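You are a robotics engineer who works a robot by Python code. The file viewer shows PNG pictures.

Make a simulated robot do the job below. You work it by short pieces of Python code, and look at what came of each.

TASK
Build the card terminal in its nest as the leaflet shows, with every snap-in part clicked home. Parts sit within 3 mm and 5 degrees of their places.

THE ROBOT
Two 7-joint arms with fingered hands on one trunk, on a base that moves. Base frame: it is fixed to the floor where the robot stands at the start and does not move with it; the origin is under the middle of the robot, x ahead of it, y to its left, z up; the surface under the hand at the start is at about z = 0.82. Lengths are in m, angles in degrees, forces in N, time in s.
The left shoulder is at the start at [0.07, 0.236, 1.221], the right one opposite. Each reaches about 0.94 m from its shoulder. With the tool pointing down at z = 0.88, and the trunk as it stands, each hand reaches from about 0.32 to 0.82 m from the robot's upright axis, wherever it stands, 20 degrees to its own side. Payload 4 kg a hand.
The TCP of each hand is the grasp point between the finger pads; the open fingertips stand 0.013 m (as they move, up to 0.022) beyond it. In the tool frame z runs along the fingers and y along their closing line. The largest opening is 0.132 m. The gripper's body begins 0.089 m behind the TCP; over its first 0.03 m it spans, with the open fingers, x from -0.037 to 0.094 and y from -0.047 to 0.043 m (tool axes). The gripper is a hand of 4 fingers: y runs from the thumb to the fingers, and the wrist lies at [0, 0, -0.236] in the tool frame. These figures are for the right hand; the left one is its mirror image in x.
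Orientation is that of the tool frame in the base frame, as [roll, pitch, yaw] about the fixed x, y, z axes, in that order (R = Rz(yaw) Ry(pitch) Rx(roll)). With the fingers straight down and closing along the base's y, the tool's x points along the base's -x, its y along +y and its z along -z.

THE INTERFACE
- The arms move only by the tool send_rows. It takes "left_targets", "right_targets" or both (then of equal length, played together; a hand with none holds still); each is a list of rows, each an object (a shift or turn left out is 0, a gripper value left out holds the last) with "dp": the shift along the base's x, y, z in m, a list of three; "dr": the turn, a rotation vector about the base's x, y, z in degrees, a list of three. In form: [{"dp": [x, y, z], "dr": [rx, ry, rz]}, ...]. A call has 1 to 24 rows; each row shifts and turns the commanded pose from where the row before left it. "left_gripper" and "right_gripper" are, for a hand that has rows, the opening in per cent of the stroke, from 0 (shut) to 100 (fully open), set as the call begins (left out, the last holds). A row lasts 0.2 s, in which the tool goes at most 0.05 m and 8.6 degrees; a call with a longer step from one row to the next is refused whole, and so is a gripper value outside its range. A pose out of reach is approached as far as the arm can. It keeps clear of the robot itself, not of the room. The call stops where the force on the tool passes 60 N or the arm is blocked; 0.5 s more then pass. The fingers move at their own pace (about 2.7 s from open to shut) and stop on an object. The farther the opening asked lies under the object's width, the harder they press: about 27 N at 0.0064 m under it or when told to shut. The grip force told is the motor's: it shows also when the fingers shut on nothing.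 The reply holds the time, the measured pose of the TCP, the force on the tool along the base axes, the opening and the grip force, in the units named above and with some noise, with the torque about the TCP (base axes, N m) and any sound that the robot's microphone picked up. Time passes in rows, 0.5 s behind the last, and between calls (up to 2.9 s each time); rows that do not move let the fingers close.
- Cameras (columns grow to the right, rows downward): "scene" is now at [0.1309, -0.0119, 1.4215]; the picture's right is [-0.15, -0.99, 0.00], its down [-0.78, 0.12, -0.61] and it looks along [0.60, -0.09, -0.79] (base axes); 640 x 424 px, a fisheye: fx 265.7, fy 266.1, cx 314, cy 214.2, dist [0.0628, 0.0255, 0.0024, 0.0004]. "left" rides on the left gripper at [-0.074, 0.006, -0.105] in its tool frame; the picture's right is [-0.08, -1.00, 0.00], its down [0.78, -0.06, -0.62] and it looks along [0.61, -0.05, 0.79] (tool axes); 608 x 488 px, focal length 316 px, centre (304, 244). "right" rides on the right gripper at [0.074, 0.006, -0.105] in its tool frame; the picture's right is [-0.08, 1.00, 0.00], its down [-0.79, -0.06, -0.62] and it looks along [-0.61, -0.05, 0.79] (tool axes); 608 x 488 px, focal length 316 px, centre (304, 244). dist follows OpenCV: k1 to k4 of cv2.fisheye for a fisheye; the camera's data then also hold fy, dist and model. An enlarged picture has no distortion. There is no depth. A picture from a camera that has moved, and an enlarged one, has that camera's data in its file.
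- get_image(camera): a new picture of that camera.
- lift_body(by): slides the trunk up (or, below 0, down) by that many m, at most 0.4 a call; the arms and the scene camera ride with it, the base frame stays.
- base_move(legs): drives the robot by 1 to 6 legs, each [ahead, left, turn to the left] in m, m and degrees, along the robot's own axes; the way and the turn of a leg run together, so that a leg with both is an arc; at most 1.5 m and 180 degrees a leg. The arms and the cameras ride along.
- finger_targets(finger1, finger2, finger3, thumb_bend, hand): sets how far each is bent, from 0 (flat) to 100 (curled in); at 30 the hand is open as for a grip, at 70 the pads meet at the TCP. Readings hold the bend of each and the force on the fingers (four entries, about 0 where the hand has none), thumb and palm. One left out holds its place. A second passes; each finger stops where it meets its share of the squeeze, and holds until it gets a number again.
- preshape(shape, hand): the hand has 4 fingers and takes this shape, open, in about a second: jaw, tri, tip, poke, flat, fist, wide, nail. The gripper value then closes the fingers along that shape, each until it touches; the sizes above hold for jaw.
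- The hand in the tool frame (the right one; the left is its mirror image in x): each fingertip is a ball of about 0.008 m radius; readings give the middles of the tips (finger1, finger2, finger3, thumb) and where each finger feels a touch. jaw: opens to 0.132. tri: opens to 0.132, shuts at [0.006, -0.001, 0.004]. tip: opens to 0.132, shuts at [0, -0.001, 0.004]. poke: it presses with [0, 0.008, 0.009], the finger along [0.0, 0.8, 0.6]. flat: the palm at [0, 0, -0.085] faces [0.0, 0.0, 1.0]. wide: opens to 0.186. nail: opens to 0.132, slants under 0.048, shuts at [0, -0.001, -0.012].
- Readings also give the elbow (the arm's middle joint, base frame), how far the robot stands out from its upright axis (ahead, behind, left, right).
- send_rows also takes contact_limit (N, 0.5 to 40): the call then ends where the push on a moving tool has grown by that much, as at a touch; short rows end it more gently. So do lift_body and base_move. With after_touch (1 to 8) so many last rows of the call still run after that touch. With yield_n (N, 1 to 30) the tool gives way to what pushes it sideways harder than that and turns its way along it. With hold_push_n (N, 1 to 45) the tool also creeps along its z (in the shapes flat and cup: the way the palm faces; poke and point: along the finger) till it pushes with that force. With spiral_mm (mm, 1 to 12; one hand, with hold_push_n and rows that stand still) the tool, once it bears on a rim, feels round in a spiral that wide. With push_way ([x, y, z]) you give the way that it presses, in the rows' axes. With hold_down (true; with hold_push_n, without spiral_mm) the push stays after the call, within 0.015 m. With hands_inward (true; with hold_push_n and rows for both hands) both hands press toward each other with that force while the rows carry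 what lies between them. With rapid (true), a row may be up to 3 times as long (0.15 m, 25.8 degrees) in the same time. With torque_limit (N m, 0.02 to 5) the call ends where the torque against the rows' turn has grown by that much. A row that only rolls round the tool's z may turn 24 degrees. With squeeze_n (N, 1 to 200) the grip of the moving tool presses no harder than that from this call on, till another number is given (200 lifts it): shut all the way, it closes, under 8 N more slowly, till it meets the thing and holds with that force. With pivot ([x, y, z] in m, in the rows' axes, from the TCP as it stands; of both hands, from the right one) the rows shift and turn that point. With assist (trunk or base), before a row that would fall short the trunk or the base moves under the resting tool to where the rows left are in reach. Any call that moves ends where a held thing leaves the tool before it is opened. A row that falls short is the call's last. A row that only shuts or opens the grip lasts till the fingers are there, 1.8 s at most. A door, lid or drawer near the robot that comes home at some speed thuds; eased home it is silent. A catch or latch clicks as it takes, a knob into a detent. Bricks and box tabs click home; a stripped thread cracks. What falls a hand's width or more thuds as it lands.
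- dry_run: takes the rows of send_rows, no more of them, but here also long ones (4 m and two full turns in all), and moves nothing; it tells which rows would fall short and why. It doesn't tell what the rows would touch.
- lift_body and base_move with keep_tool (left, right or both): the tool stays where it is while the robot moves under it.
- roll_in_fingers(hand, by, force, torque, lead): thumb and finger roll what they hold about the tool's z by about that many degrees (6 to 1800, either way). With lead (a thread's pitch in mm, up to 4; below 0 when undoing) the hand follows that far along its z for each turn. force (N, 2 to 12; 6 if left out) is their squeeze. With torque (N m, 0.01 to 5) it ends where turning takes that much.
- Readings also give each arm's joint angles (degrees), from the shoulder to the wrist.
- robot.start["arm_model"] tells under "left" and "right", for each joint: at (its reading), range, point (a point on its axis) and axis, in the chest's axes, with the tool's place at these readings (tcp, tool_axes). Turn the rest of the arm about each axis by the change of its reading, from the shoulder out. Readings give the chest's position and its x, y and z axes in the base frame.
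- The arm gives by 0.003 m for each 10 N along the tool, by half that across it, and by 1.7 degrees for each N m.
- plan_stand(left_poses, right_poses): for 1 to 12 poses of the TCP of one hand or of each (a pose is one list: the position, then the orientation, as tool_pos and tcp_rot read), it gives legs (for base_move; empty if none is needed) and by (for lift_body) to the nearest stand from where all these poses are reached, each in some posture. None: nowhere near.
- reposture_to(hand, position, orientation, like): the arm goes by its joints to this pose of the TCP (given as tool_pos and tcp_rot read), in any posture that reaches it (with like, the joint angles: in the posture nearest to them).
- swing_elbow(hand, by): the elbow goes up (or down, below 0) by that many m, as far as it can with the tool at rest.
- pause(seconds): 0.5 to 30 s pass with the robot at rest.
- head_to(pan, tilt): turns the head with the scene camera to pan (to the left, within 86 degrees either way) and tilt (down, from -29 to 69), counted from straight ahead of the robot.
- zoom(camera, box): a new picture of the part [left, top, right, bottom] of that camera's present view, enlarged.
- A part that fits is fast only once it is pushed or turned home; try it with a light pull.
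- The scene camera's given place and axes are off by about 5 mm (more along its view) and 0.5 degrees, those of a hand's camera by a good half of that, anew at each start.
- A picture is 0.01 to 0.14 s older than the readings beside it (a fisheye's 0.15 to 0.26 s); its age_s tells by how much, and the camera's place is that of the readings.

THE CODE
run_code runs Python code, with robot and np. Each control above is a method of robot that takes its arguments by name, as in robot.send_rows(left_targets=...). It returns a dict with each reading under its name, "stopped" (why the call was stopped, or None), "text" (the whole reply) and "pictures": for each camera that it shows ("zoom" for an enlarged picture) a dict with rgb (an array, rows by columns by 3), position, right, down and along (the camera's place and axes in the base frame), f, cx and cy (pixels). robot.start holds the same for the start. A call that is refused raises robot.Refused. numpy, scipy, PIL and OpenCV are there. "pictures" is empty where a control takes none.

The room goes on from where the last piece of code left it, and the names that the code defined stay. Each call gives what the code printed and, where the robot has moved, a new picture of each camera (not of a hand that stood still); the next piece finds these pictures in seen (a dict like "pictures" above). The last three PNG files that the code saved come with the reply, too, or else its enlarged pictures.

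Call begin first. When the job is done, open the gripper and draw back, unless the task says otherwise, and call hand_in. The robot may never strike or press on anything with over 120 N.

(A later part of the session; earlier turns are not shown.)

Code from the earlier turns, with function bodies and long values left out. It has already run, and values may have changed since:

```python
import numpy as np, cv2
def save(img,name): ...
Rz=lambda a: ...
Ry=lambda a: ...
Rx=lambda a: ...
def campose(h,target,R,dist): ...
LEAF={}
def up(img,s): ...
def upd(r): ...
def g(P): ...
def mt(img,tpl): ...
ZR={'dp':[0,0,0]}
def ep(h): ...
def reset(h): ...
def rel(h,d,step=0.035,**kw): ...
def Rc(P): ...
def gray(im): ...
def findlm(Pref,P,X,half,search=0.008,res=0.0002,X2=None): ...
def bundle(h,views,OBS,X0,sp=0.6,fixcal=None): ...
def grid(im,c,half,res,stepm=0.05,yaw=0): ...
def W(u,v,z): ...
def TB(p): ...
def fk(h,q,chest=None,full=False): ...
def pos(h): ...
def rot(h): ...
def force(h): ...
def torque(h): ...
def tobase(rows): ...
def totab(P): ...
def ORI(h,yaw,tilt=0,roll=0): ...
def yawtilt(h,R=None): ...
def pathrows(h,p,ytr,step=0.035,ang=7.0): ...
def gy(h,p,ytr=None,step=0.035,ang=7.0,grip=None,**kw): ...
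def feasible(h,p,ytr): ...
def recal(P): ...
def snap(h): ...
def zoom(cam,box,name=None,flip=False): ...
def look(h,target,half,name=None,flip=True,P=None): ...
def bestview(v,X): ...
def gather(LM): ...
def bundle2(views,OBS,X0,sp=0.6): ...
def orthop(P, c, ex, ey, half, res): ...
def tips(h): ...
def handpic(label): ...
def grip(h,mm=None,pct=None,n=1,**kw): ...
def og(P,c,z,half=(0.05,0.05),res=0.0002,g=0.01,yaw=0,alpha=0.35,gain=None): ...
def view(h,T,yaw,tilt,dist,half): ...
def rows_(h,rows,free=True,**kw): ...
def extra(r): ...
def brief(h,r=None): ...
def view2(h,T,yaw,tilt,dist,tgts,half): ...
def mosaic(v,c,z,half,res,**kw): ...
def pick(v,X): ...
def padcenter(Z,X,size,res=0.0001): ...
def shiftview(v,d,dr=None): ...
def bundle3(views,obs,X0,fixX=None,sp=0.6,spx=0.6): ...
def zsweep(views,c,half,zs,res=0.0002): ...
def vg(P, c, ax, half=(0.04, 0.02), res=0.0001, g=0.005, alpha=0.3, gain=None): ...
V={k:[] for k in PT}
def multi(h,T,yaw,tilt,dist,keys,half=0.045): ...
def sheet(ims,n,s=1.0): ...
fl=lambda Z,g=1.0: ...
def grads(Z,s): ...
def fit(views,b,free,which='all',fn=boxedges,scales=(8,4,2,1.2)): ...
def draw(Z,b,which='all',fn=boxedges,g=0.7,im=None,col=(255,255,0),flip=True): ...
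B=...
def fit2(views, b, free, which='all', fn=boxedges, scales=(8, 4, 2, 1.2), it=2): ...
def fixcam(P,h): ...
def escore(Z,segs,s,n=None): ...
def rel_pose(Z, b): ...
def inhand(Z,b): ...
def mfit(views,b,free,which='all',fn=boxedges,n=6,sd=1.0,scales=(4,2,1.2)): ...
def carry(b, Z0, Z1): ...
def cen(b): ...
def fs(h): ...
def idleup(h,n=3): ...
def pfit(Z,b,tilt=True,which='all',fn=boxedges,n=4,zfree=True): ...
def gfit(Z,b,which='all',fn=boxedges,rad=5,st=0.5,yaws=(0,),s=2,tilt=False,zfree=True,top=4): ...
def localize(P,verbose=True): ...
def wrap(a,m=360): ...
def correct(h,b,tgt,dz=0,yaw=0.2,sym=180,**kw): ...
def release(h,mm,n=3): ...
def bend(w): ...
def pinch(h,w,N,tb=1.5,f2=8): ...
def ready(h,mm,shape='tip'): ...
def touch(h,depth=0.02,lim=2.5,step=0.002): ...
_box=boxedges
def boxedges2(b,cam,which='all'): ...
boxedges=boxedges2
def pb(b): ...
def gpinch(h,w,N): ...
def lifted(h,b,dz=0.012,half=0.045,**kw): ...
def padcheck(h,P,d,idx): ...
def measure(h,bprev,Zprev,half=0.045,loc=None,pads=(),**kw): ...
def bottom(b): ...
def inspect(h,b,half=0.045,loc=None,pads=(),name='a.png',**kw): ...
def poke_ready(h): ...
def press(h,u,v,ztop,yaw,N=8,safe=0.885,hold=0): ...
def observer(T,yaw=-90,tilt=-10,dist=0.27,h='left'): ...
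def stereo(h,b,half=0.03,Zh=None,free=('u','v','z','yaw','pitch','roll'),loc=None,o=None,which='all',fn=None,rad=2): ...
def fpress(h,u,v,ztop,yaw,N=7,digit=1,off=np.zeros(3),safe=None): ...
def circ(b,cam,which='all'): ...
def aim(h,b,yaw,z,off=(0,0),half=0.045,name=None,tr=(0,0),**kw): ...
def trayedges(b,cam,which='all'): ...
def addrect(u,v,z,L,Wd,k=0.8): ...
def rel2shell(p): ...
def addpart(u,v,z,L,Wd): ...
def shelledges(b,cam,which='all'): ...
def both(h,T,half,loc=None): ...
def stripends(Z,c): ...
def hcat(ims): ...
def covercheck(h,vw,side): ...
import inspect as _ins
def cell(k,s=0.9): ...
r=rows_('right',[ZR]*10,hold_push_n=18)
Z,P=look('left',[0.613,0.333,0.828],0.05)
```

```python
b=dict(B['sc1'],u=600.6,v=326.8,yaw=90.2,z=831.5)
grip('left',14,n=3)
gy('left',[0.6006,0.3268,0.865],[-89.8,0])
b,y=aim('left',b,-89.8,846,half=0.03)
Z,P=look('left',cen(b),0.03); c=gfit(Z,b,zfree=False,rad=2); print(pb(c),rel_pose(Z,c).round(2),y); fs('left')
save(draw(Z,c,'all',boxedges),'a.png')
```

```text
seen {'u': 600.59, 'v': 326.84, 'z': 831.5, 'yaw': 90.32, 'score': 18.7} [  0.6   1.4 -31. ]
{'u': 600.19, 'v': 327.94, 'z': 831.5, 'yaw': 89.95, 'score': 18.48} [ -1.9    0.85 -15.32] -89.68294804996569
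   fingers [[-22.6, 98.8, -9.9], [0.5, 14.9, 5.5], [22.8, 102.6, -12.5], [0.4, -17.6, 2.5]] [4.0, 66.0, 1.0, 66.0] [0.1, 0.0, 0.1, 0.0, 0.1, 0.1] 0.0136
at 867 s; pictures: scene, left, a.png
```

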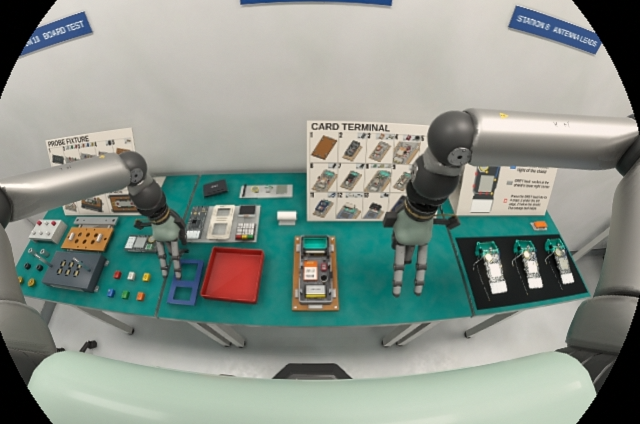

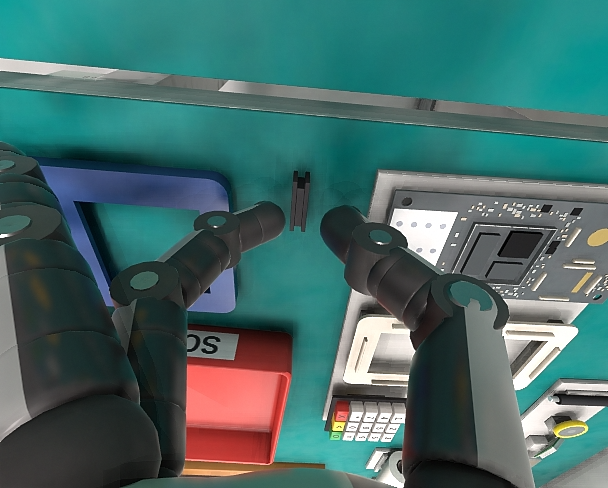

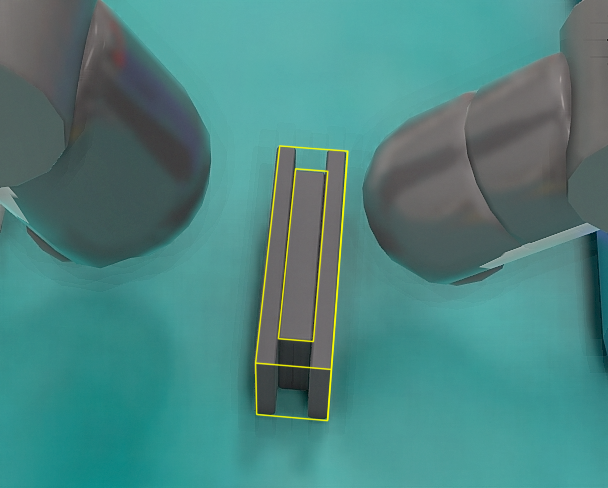

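```python
gy('left',ep('left')+np.array([-0.0016,0.0008,-0.006]),[-90,0],step=0.004)
touch('left',0.008,2.5,step=0.001)
rel('left',[0,0,0.0016],step=0.002); brief('left')
Z0,P=look('left',cen(c),0.03); c0=gfit(Z0,c,zfree=False,rad=2); print(pb(c0),rel_pose(Z0,c0).round(2)); fs('left')
save(draw(Z0,c0,'all',boxedges),'a.png')
```

```text
>> stopped in row 9 (left hand): TOUCH
left t 869.6 p [601.6 328.6 834.6] ep [600.  328.1 834.6] yt [-90.    0.    0.1] F [0.1 0.  1.5] T [-0.01  0.03  0.  ] w 0.0143 gf 0.0 STOP
left t 870.3 p [601.5 327.5 835.6] ep [600.5 327.9 836. ] yt [-90.    0.    0.1] F [0.3 0.7 0. ] T [ 0.02 -0.03  0.02] w 0.0142 gf 0.2 
{'u': 599.91, 'v': 327.98, 'z': 831.5, 'yaw': 90.3, 'score': 18.99} [-0.91 -0.12 -4.53]
   fingers [[-22.6, 98.8, -9.9], [0.5, 14.9, 5.5], [22.8, 102.6, -12.5], [-0.3, -18.3, 3.1]] [4.0, 66.0, 1.0, 66.0] [0.1, 0.0, 0.0, 0.1, 0.0, 0.0] 0.0142
at 870 s; pictures: scene, left, a.png
```

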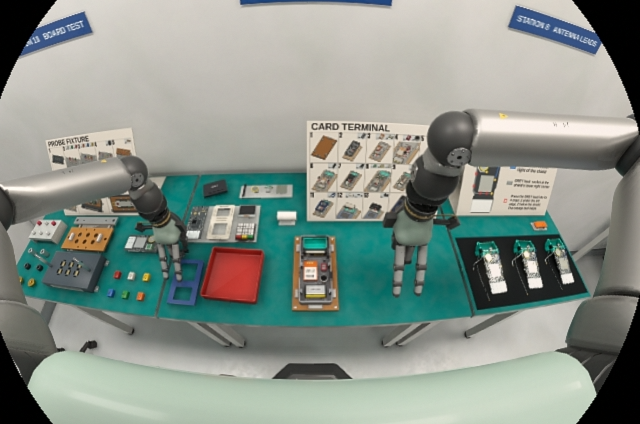

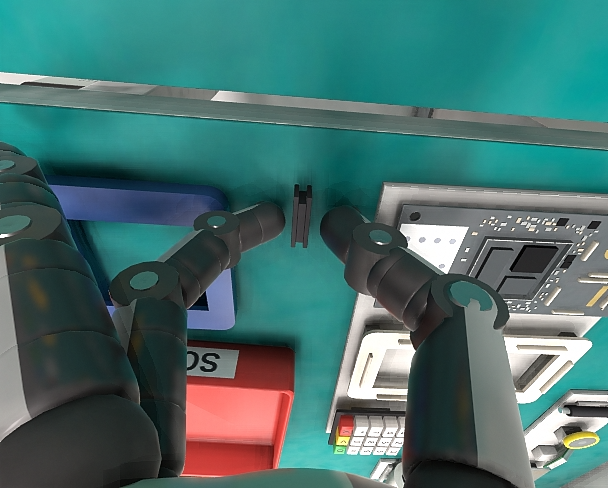

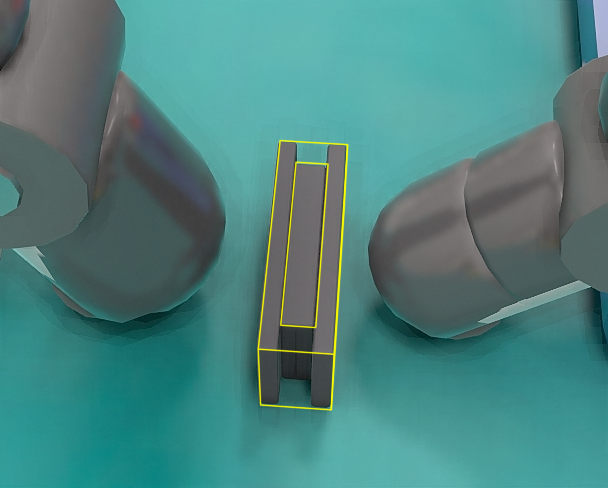

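```python
touch('left',0.004,1.5,step=0.001)
r=rows_('left',[ZR]*5+[{'dp':[0,0,0.002]}]*3+[{'dp':[0,0,0.005]}]*4+[ZR]*2,left_gripper=0.0,squeeze_n=8); brief('left'); fs('left')
print([l for l in r['text'].split('\n') if 'heard' in l or 'touch' in l])
Z1,P=look('left',cen(c0)+[0,0,0.026],0.03); c1=gfit(Z1,dict(c0,z=c0['z']+26),rad=2,tilt=True); print(pb(c1),inhand(Z1,c1).round(2))
save(draw(Z1,c1,'all',boxedges),'a.png')
```

```text
>> stopped in row 4 (left hand): TOUCH
left t 871.5 p [600.9 328.1 834.9] ep [600.5 327.9 834.9] yt [-90.    0.    0.1] F [0.1 1.  0.2] T [ 0.01 -0.01 -0.02] w 0.0143 gf 0.1 STOP
left t 875.1 p [601.6 328.5 859.4] ep [600.8 328.1 860.4] yt [-90.    0.    0.1] F [ 0.2 -0.2  0.7] T [-0.    0.01 -0.01] w 0.0035 gf 7.9 
   fingers [[-23.0, 76.6, 5.0], [-0.4, 8.8, 5.0], [22.1, 77.3, 3.8], [0.6, -10.4, 3.2]] [27.0, 69.0, 27.0, 69.0] [0.1, 7.4, 0.0, 0.1, 7.3, 0.1] 0.0035
['left_touch: [-, [-0.0004, 0.0046, 0.0049], -, [-0.0003, -0.0033, 0.0041]]']
{'u': 600.78, 'v': 327.29, 'z': 856.57, 'yaw': 89.02, 'score': 17.26, 'pitch': -0.03, 'roll': -1.57} [1.34 0.22 3.16]
at 875 s; pictures: scene, left, a.png
```

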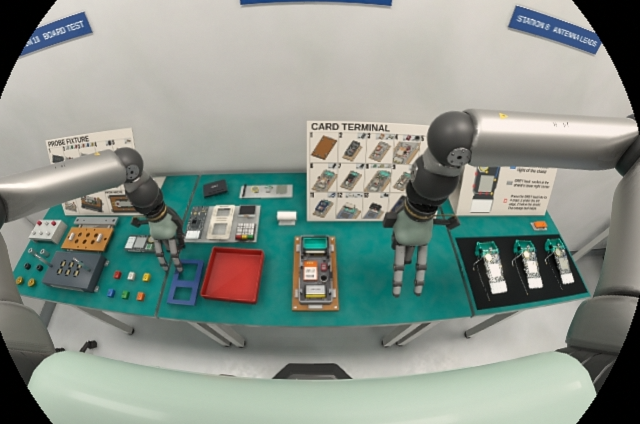

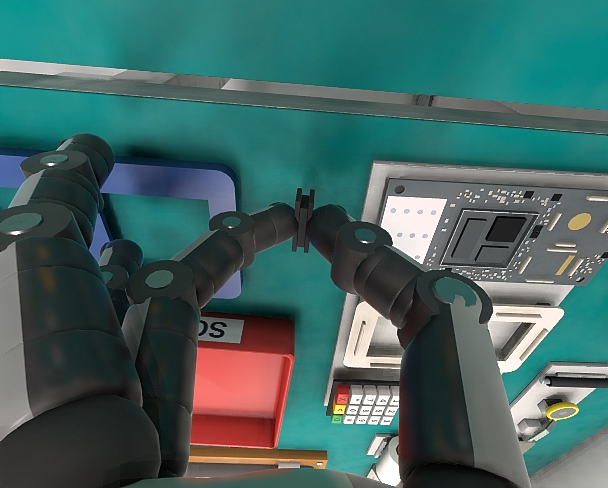

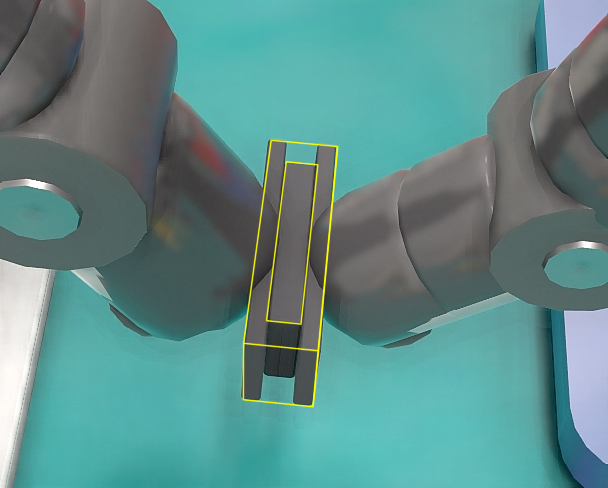

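```python
gy('left',[0.60,0.32,0.93],-90,step=0.02)
print(feasible('left',[0.5203,-0.026,0.90],[-180,0]))
gy('left',[0.54,0.10,0.93],-135,step=0.025)
gy('left',[0.5203,-0.026,0.89],-179,step=0.02); brief('left'); fs('left')
upd(robot.preshape(shape='wide',hand='right'))
p=campose('right',[0.5203,-0.026,0.857],ORI('right',90,-32),0.30); print(p, feasible('right',p,[90,-32]))
Z2,P,c2=measure('left',c1,Z1,half=0.03)
```

```text
(True, 'every row is in reach')
left t 881.9 p [523.8 -27.7 889.3] ep [521.8 -26.7 889.7] yt [-179.2    0.     0.1] F [ 0.3 -1.4  0.1] T [ 0.01 -0.02  0.  ] w 0.0039 gf 8.3 
   fingers [[-23.0, 76.6, 5.0], [-0.4, 8.8, 5.0], [22.1, 77.3, 3.8], [0.4, -10.1, 3.0]] [27.0, 69.0, 27.0, 69.0] [0.0, 7.4, 0.0, 0.0, 7.4, 0.0] 0.0039
[ 0.5113 -0.1886  0.9112] (True, 'every row is in reach')
  loc [ 0.79  0.33 -0.07] 18.5
  pred {'u': 522.31, 'v': -27.09, 'z': 886.25, 'yaw': 0.0}
  fit  {'u': 522.35, 'v': -26.85, 'z': 886.47, 'yaw': -0.53, 'score': 15.82, 'pitch': -0.27, 'roll': -2.02} [1.3 0.5 2.9]
at 883 s; pictures: scene, right, left, a.png
```

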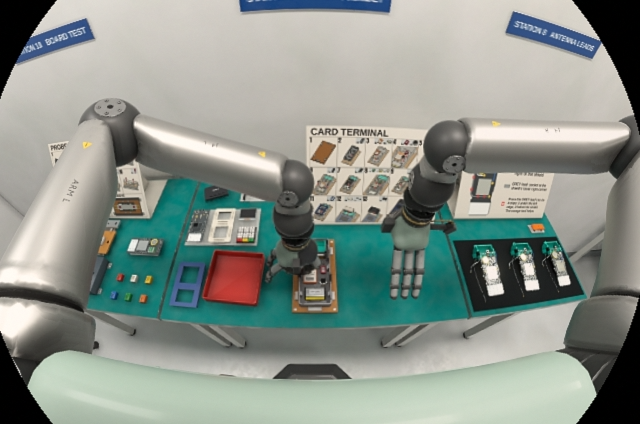

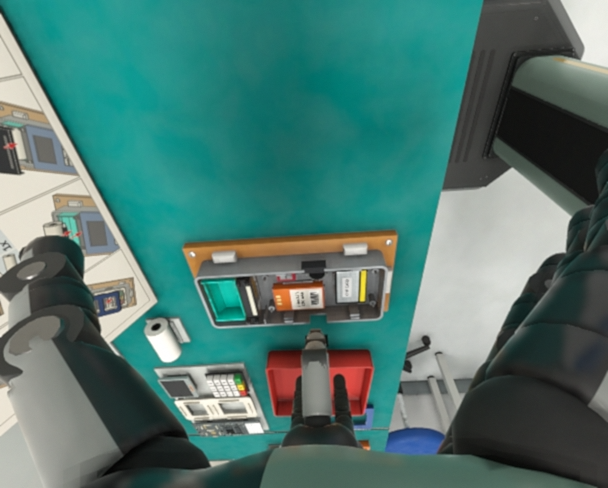

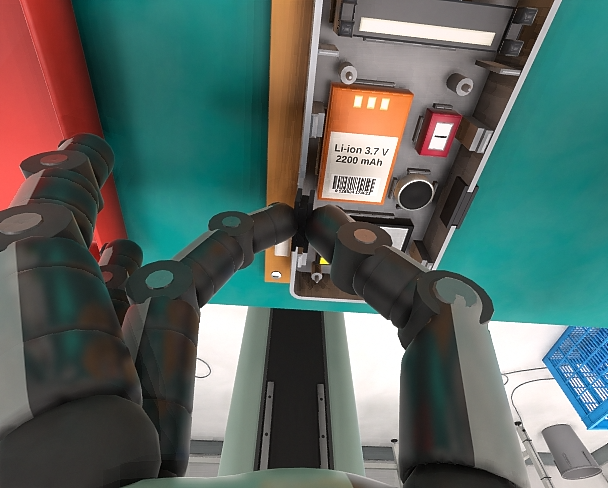

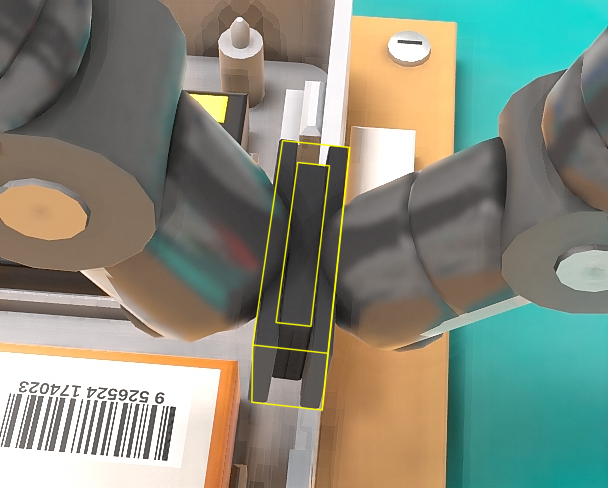

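```python
gy('right',p,[90,-32])
e=ep('left'); gy('left',e+np.array([520.25-c2['u'],-26.15-c2['v'],869.5-c2['z']])/1000,[-178.5,0,-1.8],step=0.005); brief('left')
Z3,P,c3=measure('left',c2,Z2,half=0.03)
import shutil; shutil.copy('a.png','b.png')
Za,Zb=covercheck('left',-0.0261,-1)
```

```text
left t 886.6 p [519.3 -25.8 873.1] ep [519.6 -26.  872.8] yt [-178.2   -0.2   -1.9] F [ 0.1  0.7 -0.8] T [ 0.01  0.03 -0.03] w 0.0039 gf 8.1 
  loc [0.37 0.3  0.62] 18.4
  pred {'u': 518.7, 'v': -24.82, 'z': 870.57, 'yaw': 0.42}
  fit  {'u': 518.43, 'v': -24.86, 'z': 870.14, 'yaw': 0.83, 'score': 14.81, 'pitch': 0.33, 'roll': 0.59} [1.6 0.4 3.4]
  loc [0.36 0.3  0.62] 18.4
  loc [-0.28 -2.68  1.04] 23.7
at 887 s; pictures: scene, right, left, b.png, a.png
```

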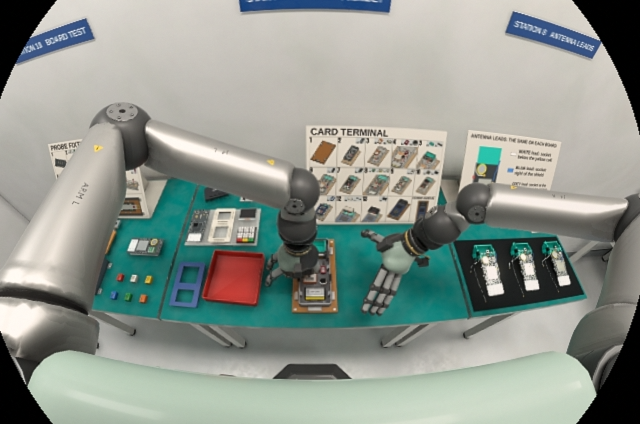

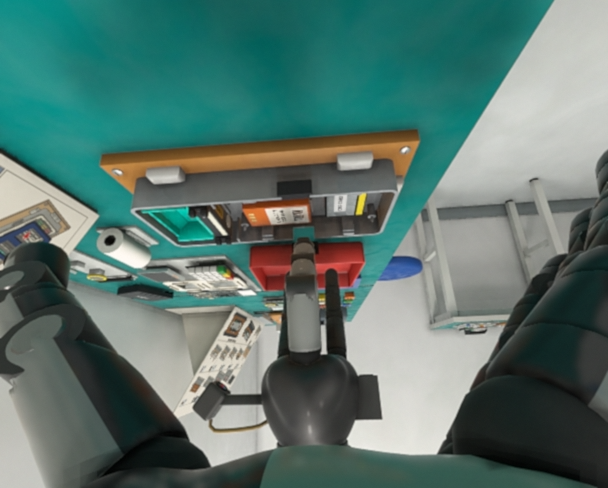

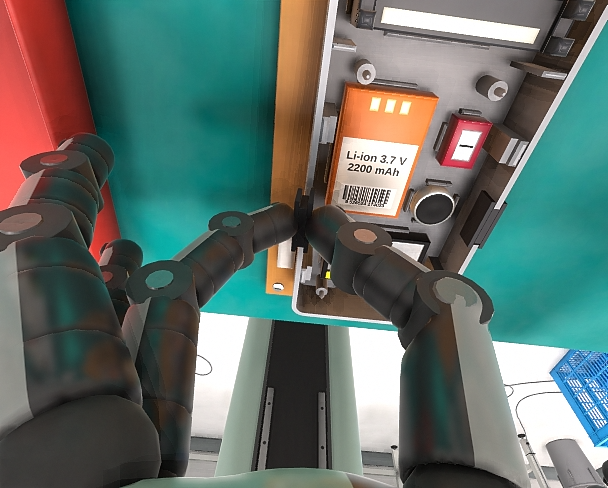

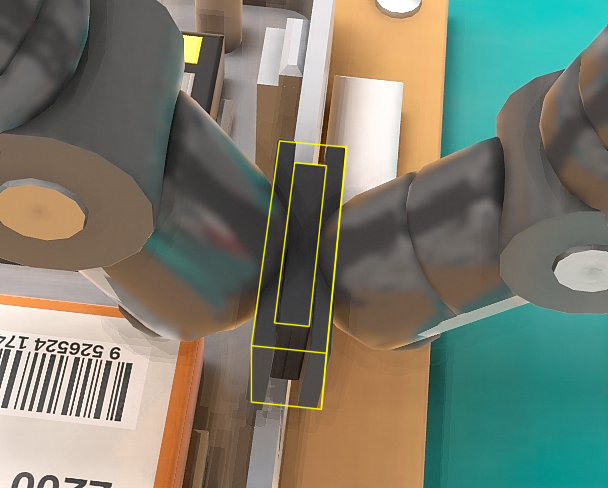

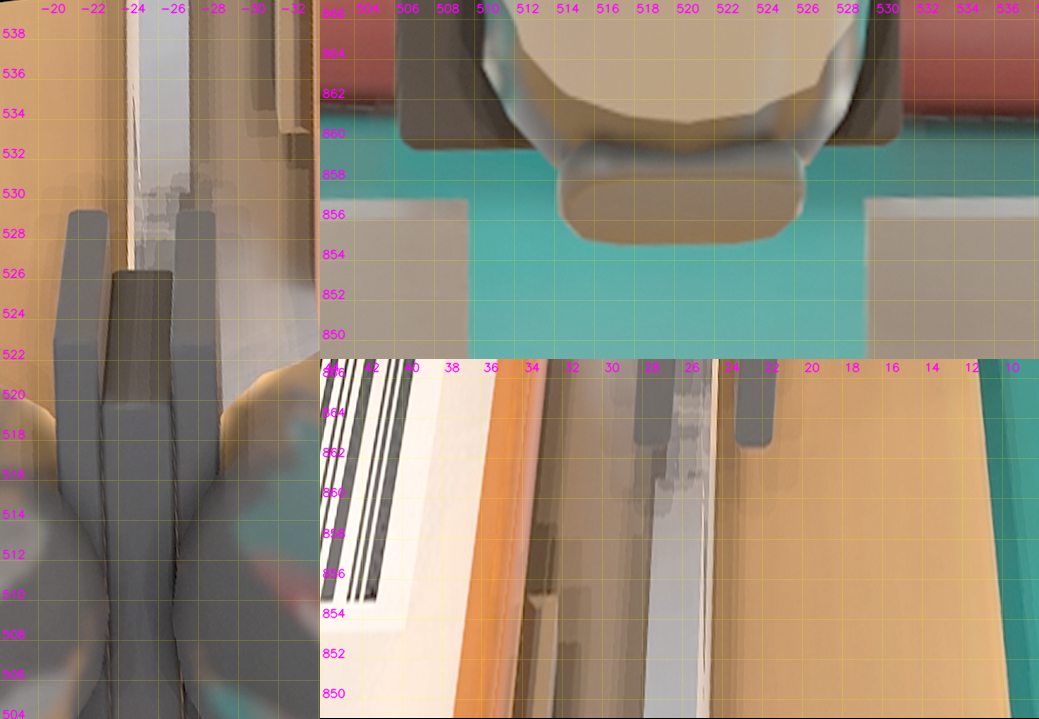

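```python
rows_('left',[{'dp':[0.001,-0.0012,-0.0024],'dr':[0,0,-0.6]}]+[ZR]*3); brief('left')
Za,Zb=covercheck('left',-0.0261,-1)
```

```text
left t 887.5 p [520.4 -26.8 871.3] ep [520.5 -27.1 870.7] yt [-179.   -0.   -2.] F [0.1 0.5 0.1] T [ 0.   -0.03  0.02] w 0.0039 gf 7.8 
  loc [0.29 0.16 0.14] 18.6
  loc [-0.32 -2.63  1.07] 24.4
at 888 s; pictures: scene, a.png
```

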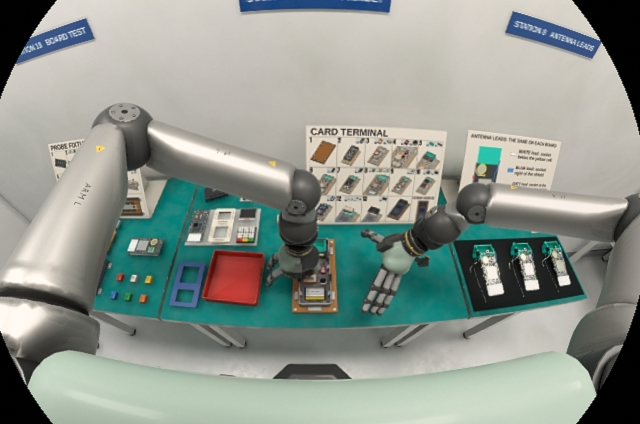

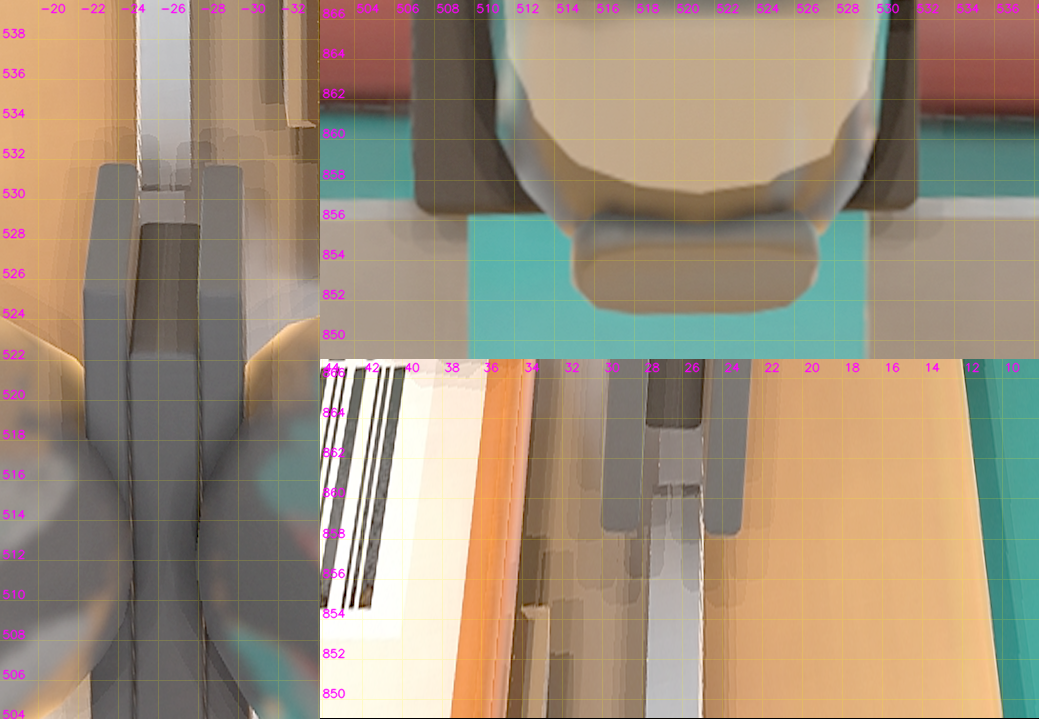

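```python
touch('left',0.005,2.0,step=0.001); fs('left')
Za,Zb=covercheck('left',-0.0261,-1)
```

```text
left t 889.1 p [520.5 -27.3 866.5] ep [520.5 -27.1 865.8] yt [-179.   -0.   -2.] F [-0.   0.3 -0.5] T [-0.02 -0.02  0.01] w 0.004 gf 8.3 
   fingers [[-23.0, 76.6, 5.0], [-0.4, 8.8, 5.0], [22.1, 77.3, 3.8], [0.4, -10.1, 3.0]] [27.0, 69.0, 27.0, 69.0] [0.0, 7.9, 0.1, 0.0, 7.2, 0.0] 0.004
  loc [0.2  0.29 0.27] 18.2
  loc [-0.59 -2.66  1.07] 24.2
at 889 s; pictures: scene, left, a.png
```

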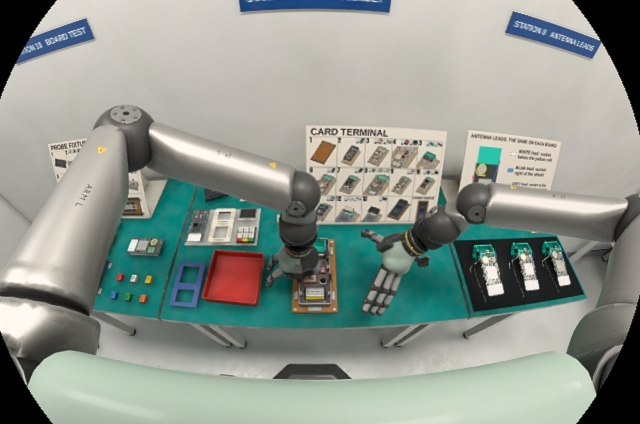

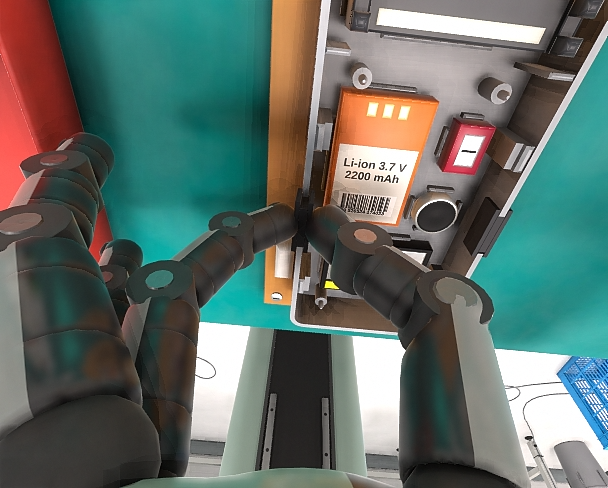

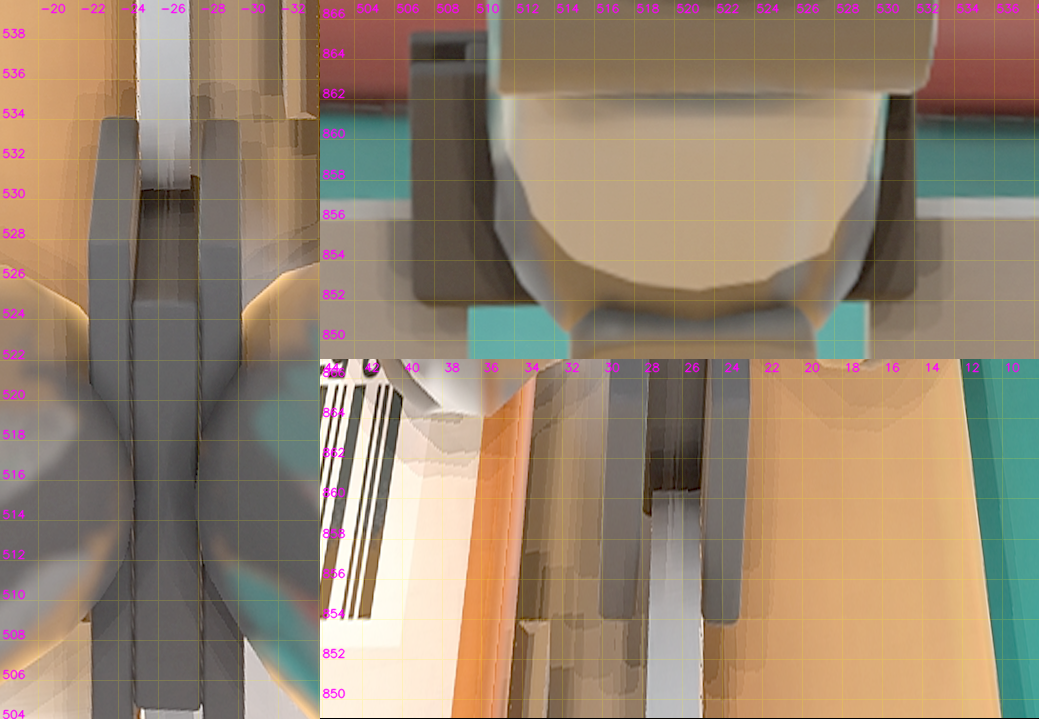

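```python
r=touch('left',0.010,4,step=0.001); fs('left'); print([l for l in r['text'].split('\n') if 'heard' in l or 'touch' in l])
grip('left',14,n=3)
rel('left',[0,0,0.02],step=0.005)
gy('left',[0.5203,-0.0395,0.877],[-179,0,0],step=0.005)
r=touch('left',0.012,3,step=0.001)
r=rows_('left',[ZR]*8,hold_push_n=14); brief('left'); print([l for l in r['text'].split('\n') if 'heard' in l or 'touch' in l])
rel('left',[0,0,0.03],step=0.005)
Za,Zb=covercheck('left',-0.0261,-1)
```

```text
>> stopped in row 11 (left hand): TOUCH
left t 891.8 p [520.7 -26.2 857.4] ep [520.5 -27.1 857.4] yt [-179.   -0.   -2.] F [ 0.1  0.  -0.5] T [ 0.01  0.01 -0.01] w 0.0043 gf 7.9 STOP
   fingers [[-23.0, 76.6, 5.0], [-0.4, 8.8, 5.0], [22.1, 77.3, 3.8], [0.4, -10.1, 3.0]] [27.0, 69.0, 27.0, 69.0] [0.0, 7.5, 0.0, 0.1, 7.6, 0.0] 0.0043
['left_touch: [-, [0.0006, 0.0045, 0.0046], -, [0.0005, -0.0033, 0.0037]]']
   >> stopped in row 10 (left hand): TOUCH
left t 898.6 p [520.8 -38.5 870.1] ep [520.5 -39.3 870.1] yt [-179.1   -0.1    0. ] F [-0.3  0.1  0.3] T [-0.02 -0.04  0.02] w 0.0142 gf 0.0 STOP
left t 900.4 p [521.5 -39.3 870.1] ep [520.5 -39.3 870.1] yt [-179.     0.2   -0.2] F [-0.9  0.1 16.5] T [0.24 0.05 0.04] w 0.0119 gf 0.1 
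['left_touch: [-, [0.0004, 0.0124, 0.0141], -, -]']
  loc [ 0.11 -1.07  0.17] 19.3
  loc [-0.69 -3.21  1.1 ] 24.8
at 902 s; pictures: scene, left, a.png
```

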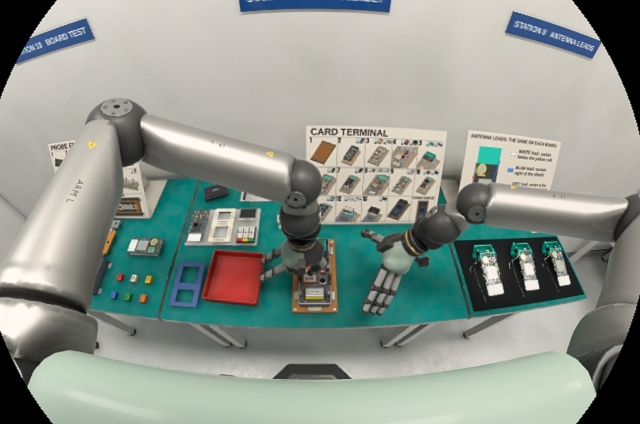

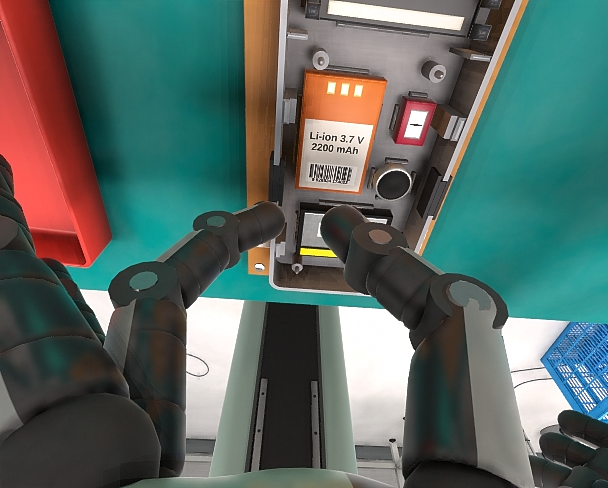

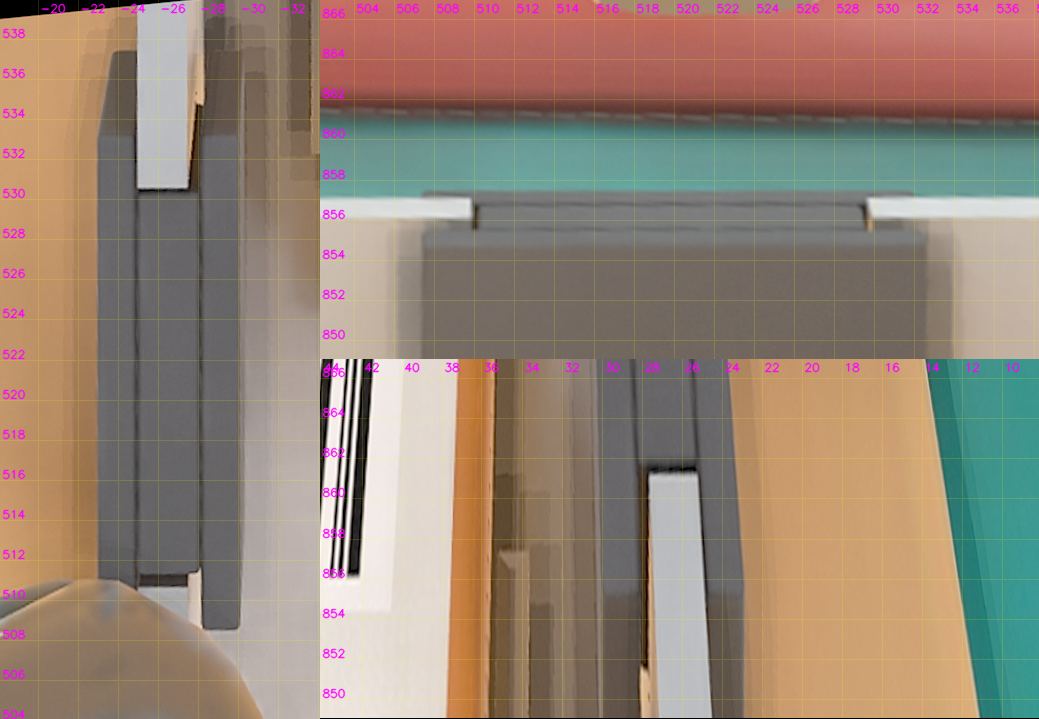

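```python
gy('right',[0.511,-0.25,0.98],[90,-10])
gy('left',[0.52,-0.03,0.96],-179)
gy('left',[0.58,0.20,0.97],-90)
upd(robot.preshape(shape='wide',hand='left'))
ok=observer([0.70,0.313,0.834],yaw=-90,tilt=20,dist=0.22,h='left')
Z,P=look('left',[0.70,0.313,0.834],0.08); V['pcb1']=(Z,P)
save(og(Z,[0.70,0.313],0.834,(0.05,0.075),0.00015,g=0.01),'a.png')
```

```text
observer [0.695 0.346 0.919] True
at 912 s; pictures: scene, right, left, a.png
```

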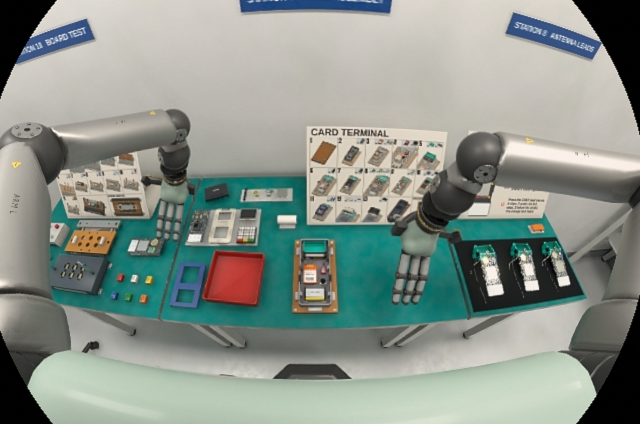

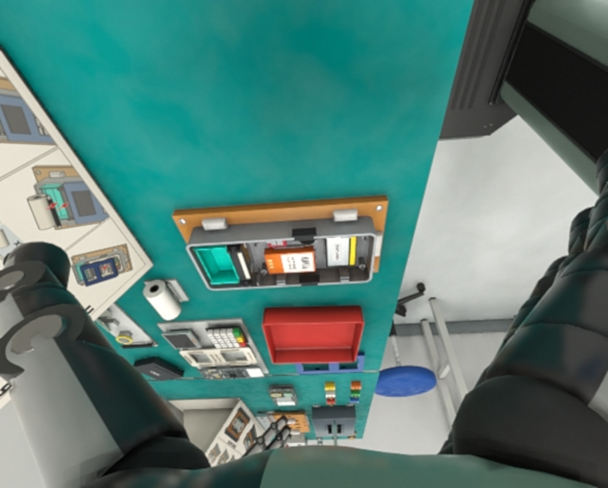

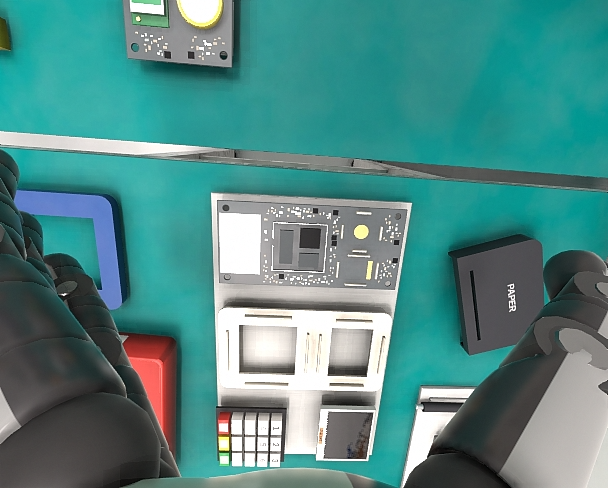

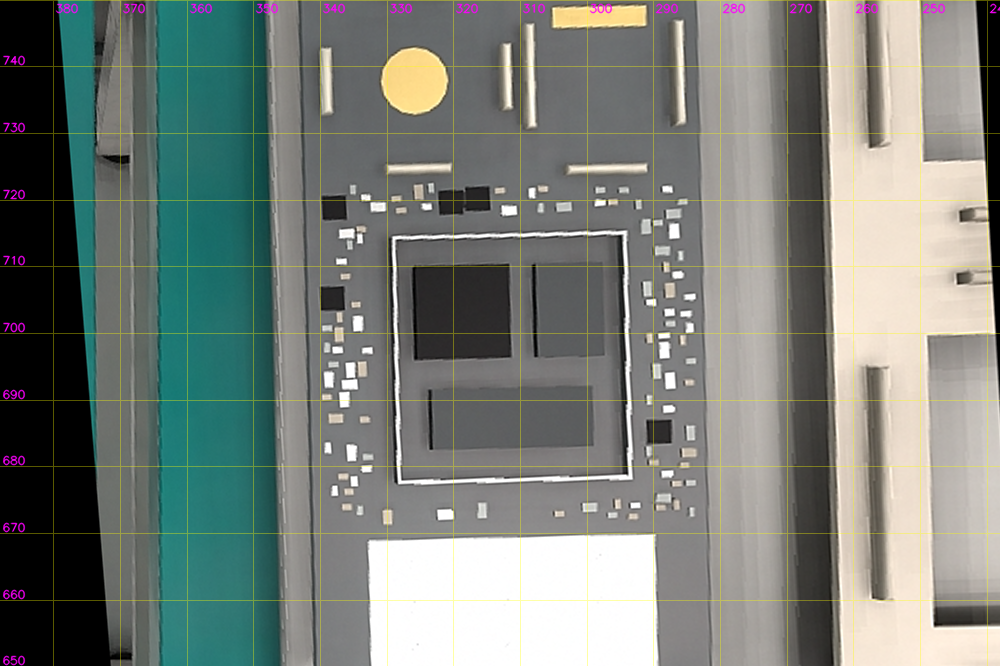

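```python
save(og(Z,[0.703,0.312],0.834,(0.072,0.042),0.00014,g=0.005,alpha=0.2),'a.png')
p=campose('left',[0.70,0.313,0.83],ORI('left',-90,-38),0.30); print(p,feasible('left',p,[-90,-38]))
p=campose('left',[0.66,0.313,0.83],ORI('left',0,-35),0.30); print(p,feasible('left',p,[0,-35]))
p=campose('left',[0.70,0.313,0.83],ORI('left',-45,-35),0.30); print(p,feasible('left',p,[-45,-35]))
Zr,Pr=look('right',[0.70,0.313,0.83],0.1,name='b.png')
```

```text
[0.691  0.4803 0.867 ] (False, 'left hand would fall short: row 4 (row 4: the arm is stretched; short by 0.015 m and 6.0 degrees; the last pose is in reach with the trunk moved by -0.1 m; with assist the robot looks for a place from which the rows are in reach)')
[0.4948 0.304  0.8757] (True, 'every row is in reach')
[0.5768 0.4234 0.8757] (True, 'every row is in reach')
at 912 s; pictures: scene, a.png, b.png
```

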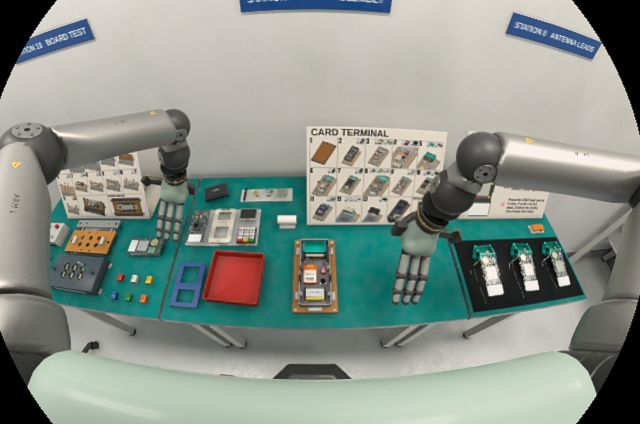

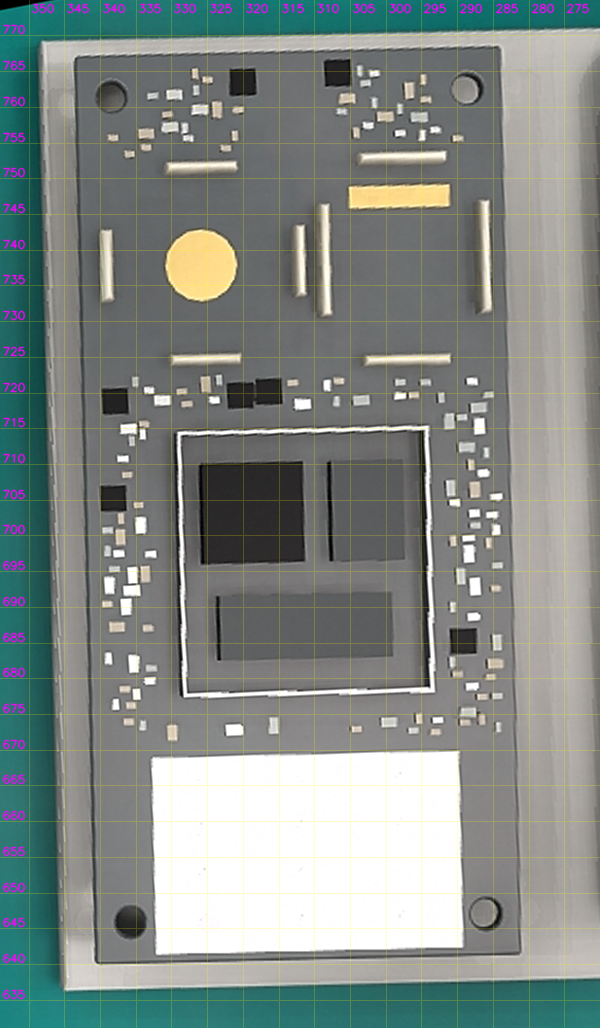

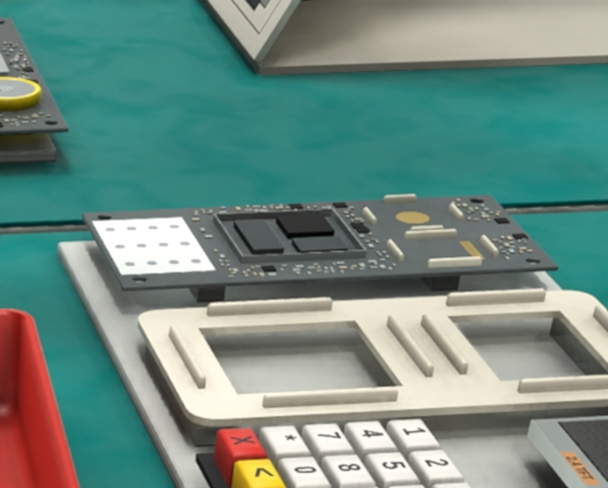

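```python
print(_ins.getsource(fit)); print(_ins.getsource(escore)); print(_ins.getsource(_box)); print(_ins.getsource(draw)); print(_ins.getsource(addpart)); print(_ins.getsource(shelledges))
def pcbedges(b,cam,which='all'):
    out=list(boxedges(b,cam,which))
    R=Rz(b['yaw'])@Ry(b.get('pitch',0))@Rx(b.get('roll',0)); c=np.array([b['u'],b['v'],b['z']])
    for du,dv,D,dz in b.get('holes',[]):
        a=np.linspace(0,2*np.pi,5)+0.3
        for k in range(4):
            m=(a[k]+a[k+1])/2
            out.append(tuple((c+R@[du+D/2*np.cos(t),dv+D/2*np.sin(t),dz])/1000 for t in (m-0.3,m+0.3)))
    return out
b=dict(u=704.2,v=312.2,z=834,yaw=1.35,L=127,W=59.7,H=1.6,rects=[(-48.7,0,27.6,43.2,0.1)],holes=[(su*57.7,sv*24.9,4.3,0) for su in (-1,1) for sv in (-1,1)]+[(34.1,13.0,10,0.1)])
Z,P=V['pcb1']
c=fit([Z],b,['u','v','yaw','L','W'],'all',pcbedges,scales=(2,1)); print(pb(c),c['L'],c['W'])
save(up(draw(Z,c,'all',pcbedges),1.7),'a.png')
Zr,Pr=look('right',[0.70,0.313,0.835],0.05,name='b.png')
```

```text
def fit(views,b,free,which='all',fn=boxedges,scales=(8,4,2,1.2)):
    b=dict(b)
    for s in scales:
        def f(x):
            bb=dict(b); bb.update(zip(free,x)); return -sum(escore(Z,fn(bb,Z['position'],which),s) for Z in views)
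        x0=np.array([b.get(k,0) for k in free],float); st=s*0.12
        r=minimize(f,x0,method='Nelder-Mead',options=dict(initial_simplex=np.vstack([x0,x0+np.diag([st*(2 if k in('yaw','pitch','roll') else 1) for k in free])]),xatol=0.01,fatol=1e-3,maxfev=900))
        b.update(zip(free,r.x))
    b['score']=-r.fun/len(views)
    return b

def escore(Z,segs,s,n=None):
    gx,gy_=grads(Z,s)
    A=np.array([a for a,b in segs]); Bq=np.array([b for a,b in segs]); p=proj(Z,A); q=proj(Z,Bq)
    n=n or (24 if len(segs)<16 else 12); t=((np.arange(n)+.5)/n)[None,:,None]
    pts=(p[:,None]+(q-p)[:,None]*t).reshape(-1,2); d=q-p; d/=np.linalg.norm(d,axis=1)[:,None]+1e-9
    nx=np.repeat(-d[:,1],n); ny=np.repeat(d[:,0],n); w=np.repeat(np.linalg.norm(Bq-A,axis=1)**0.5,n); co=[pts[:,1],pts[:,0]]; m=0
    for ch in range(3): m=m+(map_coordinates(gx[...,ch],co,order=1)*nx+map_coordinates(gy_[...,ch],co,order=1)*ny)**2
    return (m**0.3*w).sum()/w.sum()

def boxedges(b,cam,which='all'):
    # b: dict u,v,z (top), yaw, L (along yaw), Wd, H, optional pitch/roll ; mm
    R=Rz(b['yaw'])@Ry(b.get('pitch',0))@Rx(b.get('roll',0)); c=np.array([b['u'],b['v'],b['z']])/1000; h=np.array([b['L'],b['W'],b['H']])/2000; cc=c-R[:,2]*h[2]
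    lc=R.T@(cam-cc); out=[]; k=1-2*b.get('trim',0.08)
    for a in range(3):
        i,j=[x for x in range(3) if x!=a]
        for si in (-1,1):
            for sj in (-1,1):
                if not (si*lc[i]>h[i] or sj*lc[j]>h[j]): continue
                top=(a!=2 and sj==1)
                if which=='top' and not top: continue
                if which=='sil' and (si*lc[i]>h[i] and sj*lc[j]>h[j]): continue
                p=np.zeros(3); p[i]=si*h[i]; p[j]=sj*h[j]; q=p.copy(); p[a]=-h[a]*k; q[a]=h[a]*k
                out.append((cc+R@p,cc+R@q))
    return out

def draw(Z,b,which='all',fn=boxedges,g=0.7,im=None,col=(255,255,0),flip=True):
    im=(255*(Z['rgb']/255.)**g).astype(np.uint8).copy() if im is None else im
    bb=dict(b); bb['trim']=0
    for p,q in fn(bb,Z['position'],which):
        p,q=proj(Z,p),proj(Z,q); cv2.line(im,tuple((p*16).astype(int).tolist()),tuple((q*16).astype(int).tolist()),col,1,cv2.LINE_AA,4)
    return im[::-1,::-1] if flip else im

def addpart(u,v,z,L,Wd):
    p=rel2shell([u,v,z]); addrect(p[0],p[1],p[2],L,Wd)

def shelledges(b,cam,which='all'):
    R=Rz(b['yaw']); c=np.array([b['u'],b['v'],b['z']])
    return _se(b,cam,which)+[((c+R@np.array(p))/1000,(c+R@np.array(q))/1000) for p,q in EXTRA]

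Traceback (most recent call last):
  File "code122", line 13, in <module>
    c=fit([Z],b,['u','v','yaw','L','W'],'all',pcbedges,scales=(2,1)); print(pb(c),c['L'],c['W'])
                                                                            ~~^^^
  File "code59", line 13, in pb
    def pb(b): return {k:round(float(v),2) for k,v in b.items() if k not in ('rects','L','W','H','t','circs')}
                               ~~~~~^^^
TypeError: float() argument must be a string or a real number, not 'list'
at 912 s; pictures: none, as the robot has not moved
```

```python
def pb(b): return {k:round(float(v),2) for k,v in b.items() if k not in ('rects','L','W','H','t','circs','holes') and np.isscalar(v)}
print(pb(c),c['L'],c['W'])
save(up(draw(Z,c,'all',pcbedges),1.7),'a.png')
Zr,Pr=look('right',[0.70,0.313,0.835],0.05,name='b.png')
```

```text
{'u': 704.31, 'v': 312.27, 'z': 834.0, 'yaw': 1.43, 'score': 27.64} 127.32259593201468 59.904351865269064
at 912 s; pictures: a.png, b.png
```

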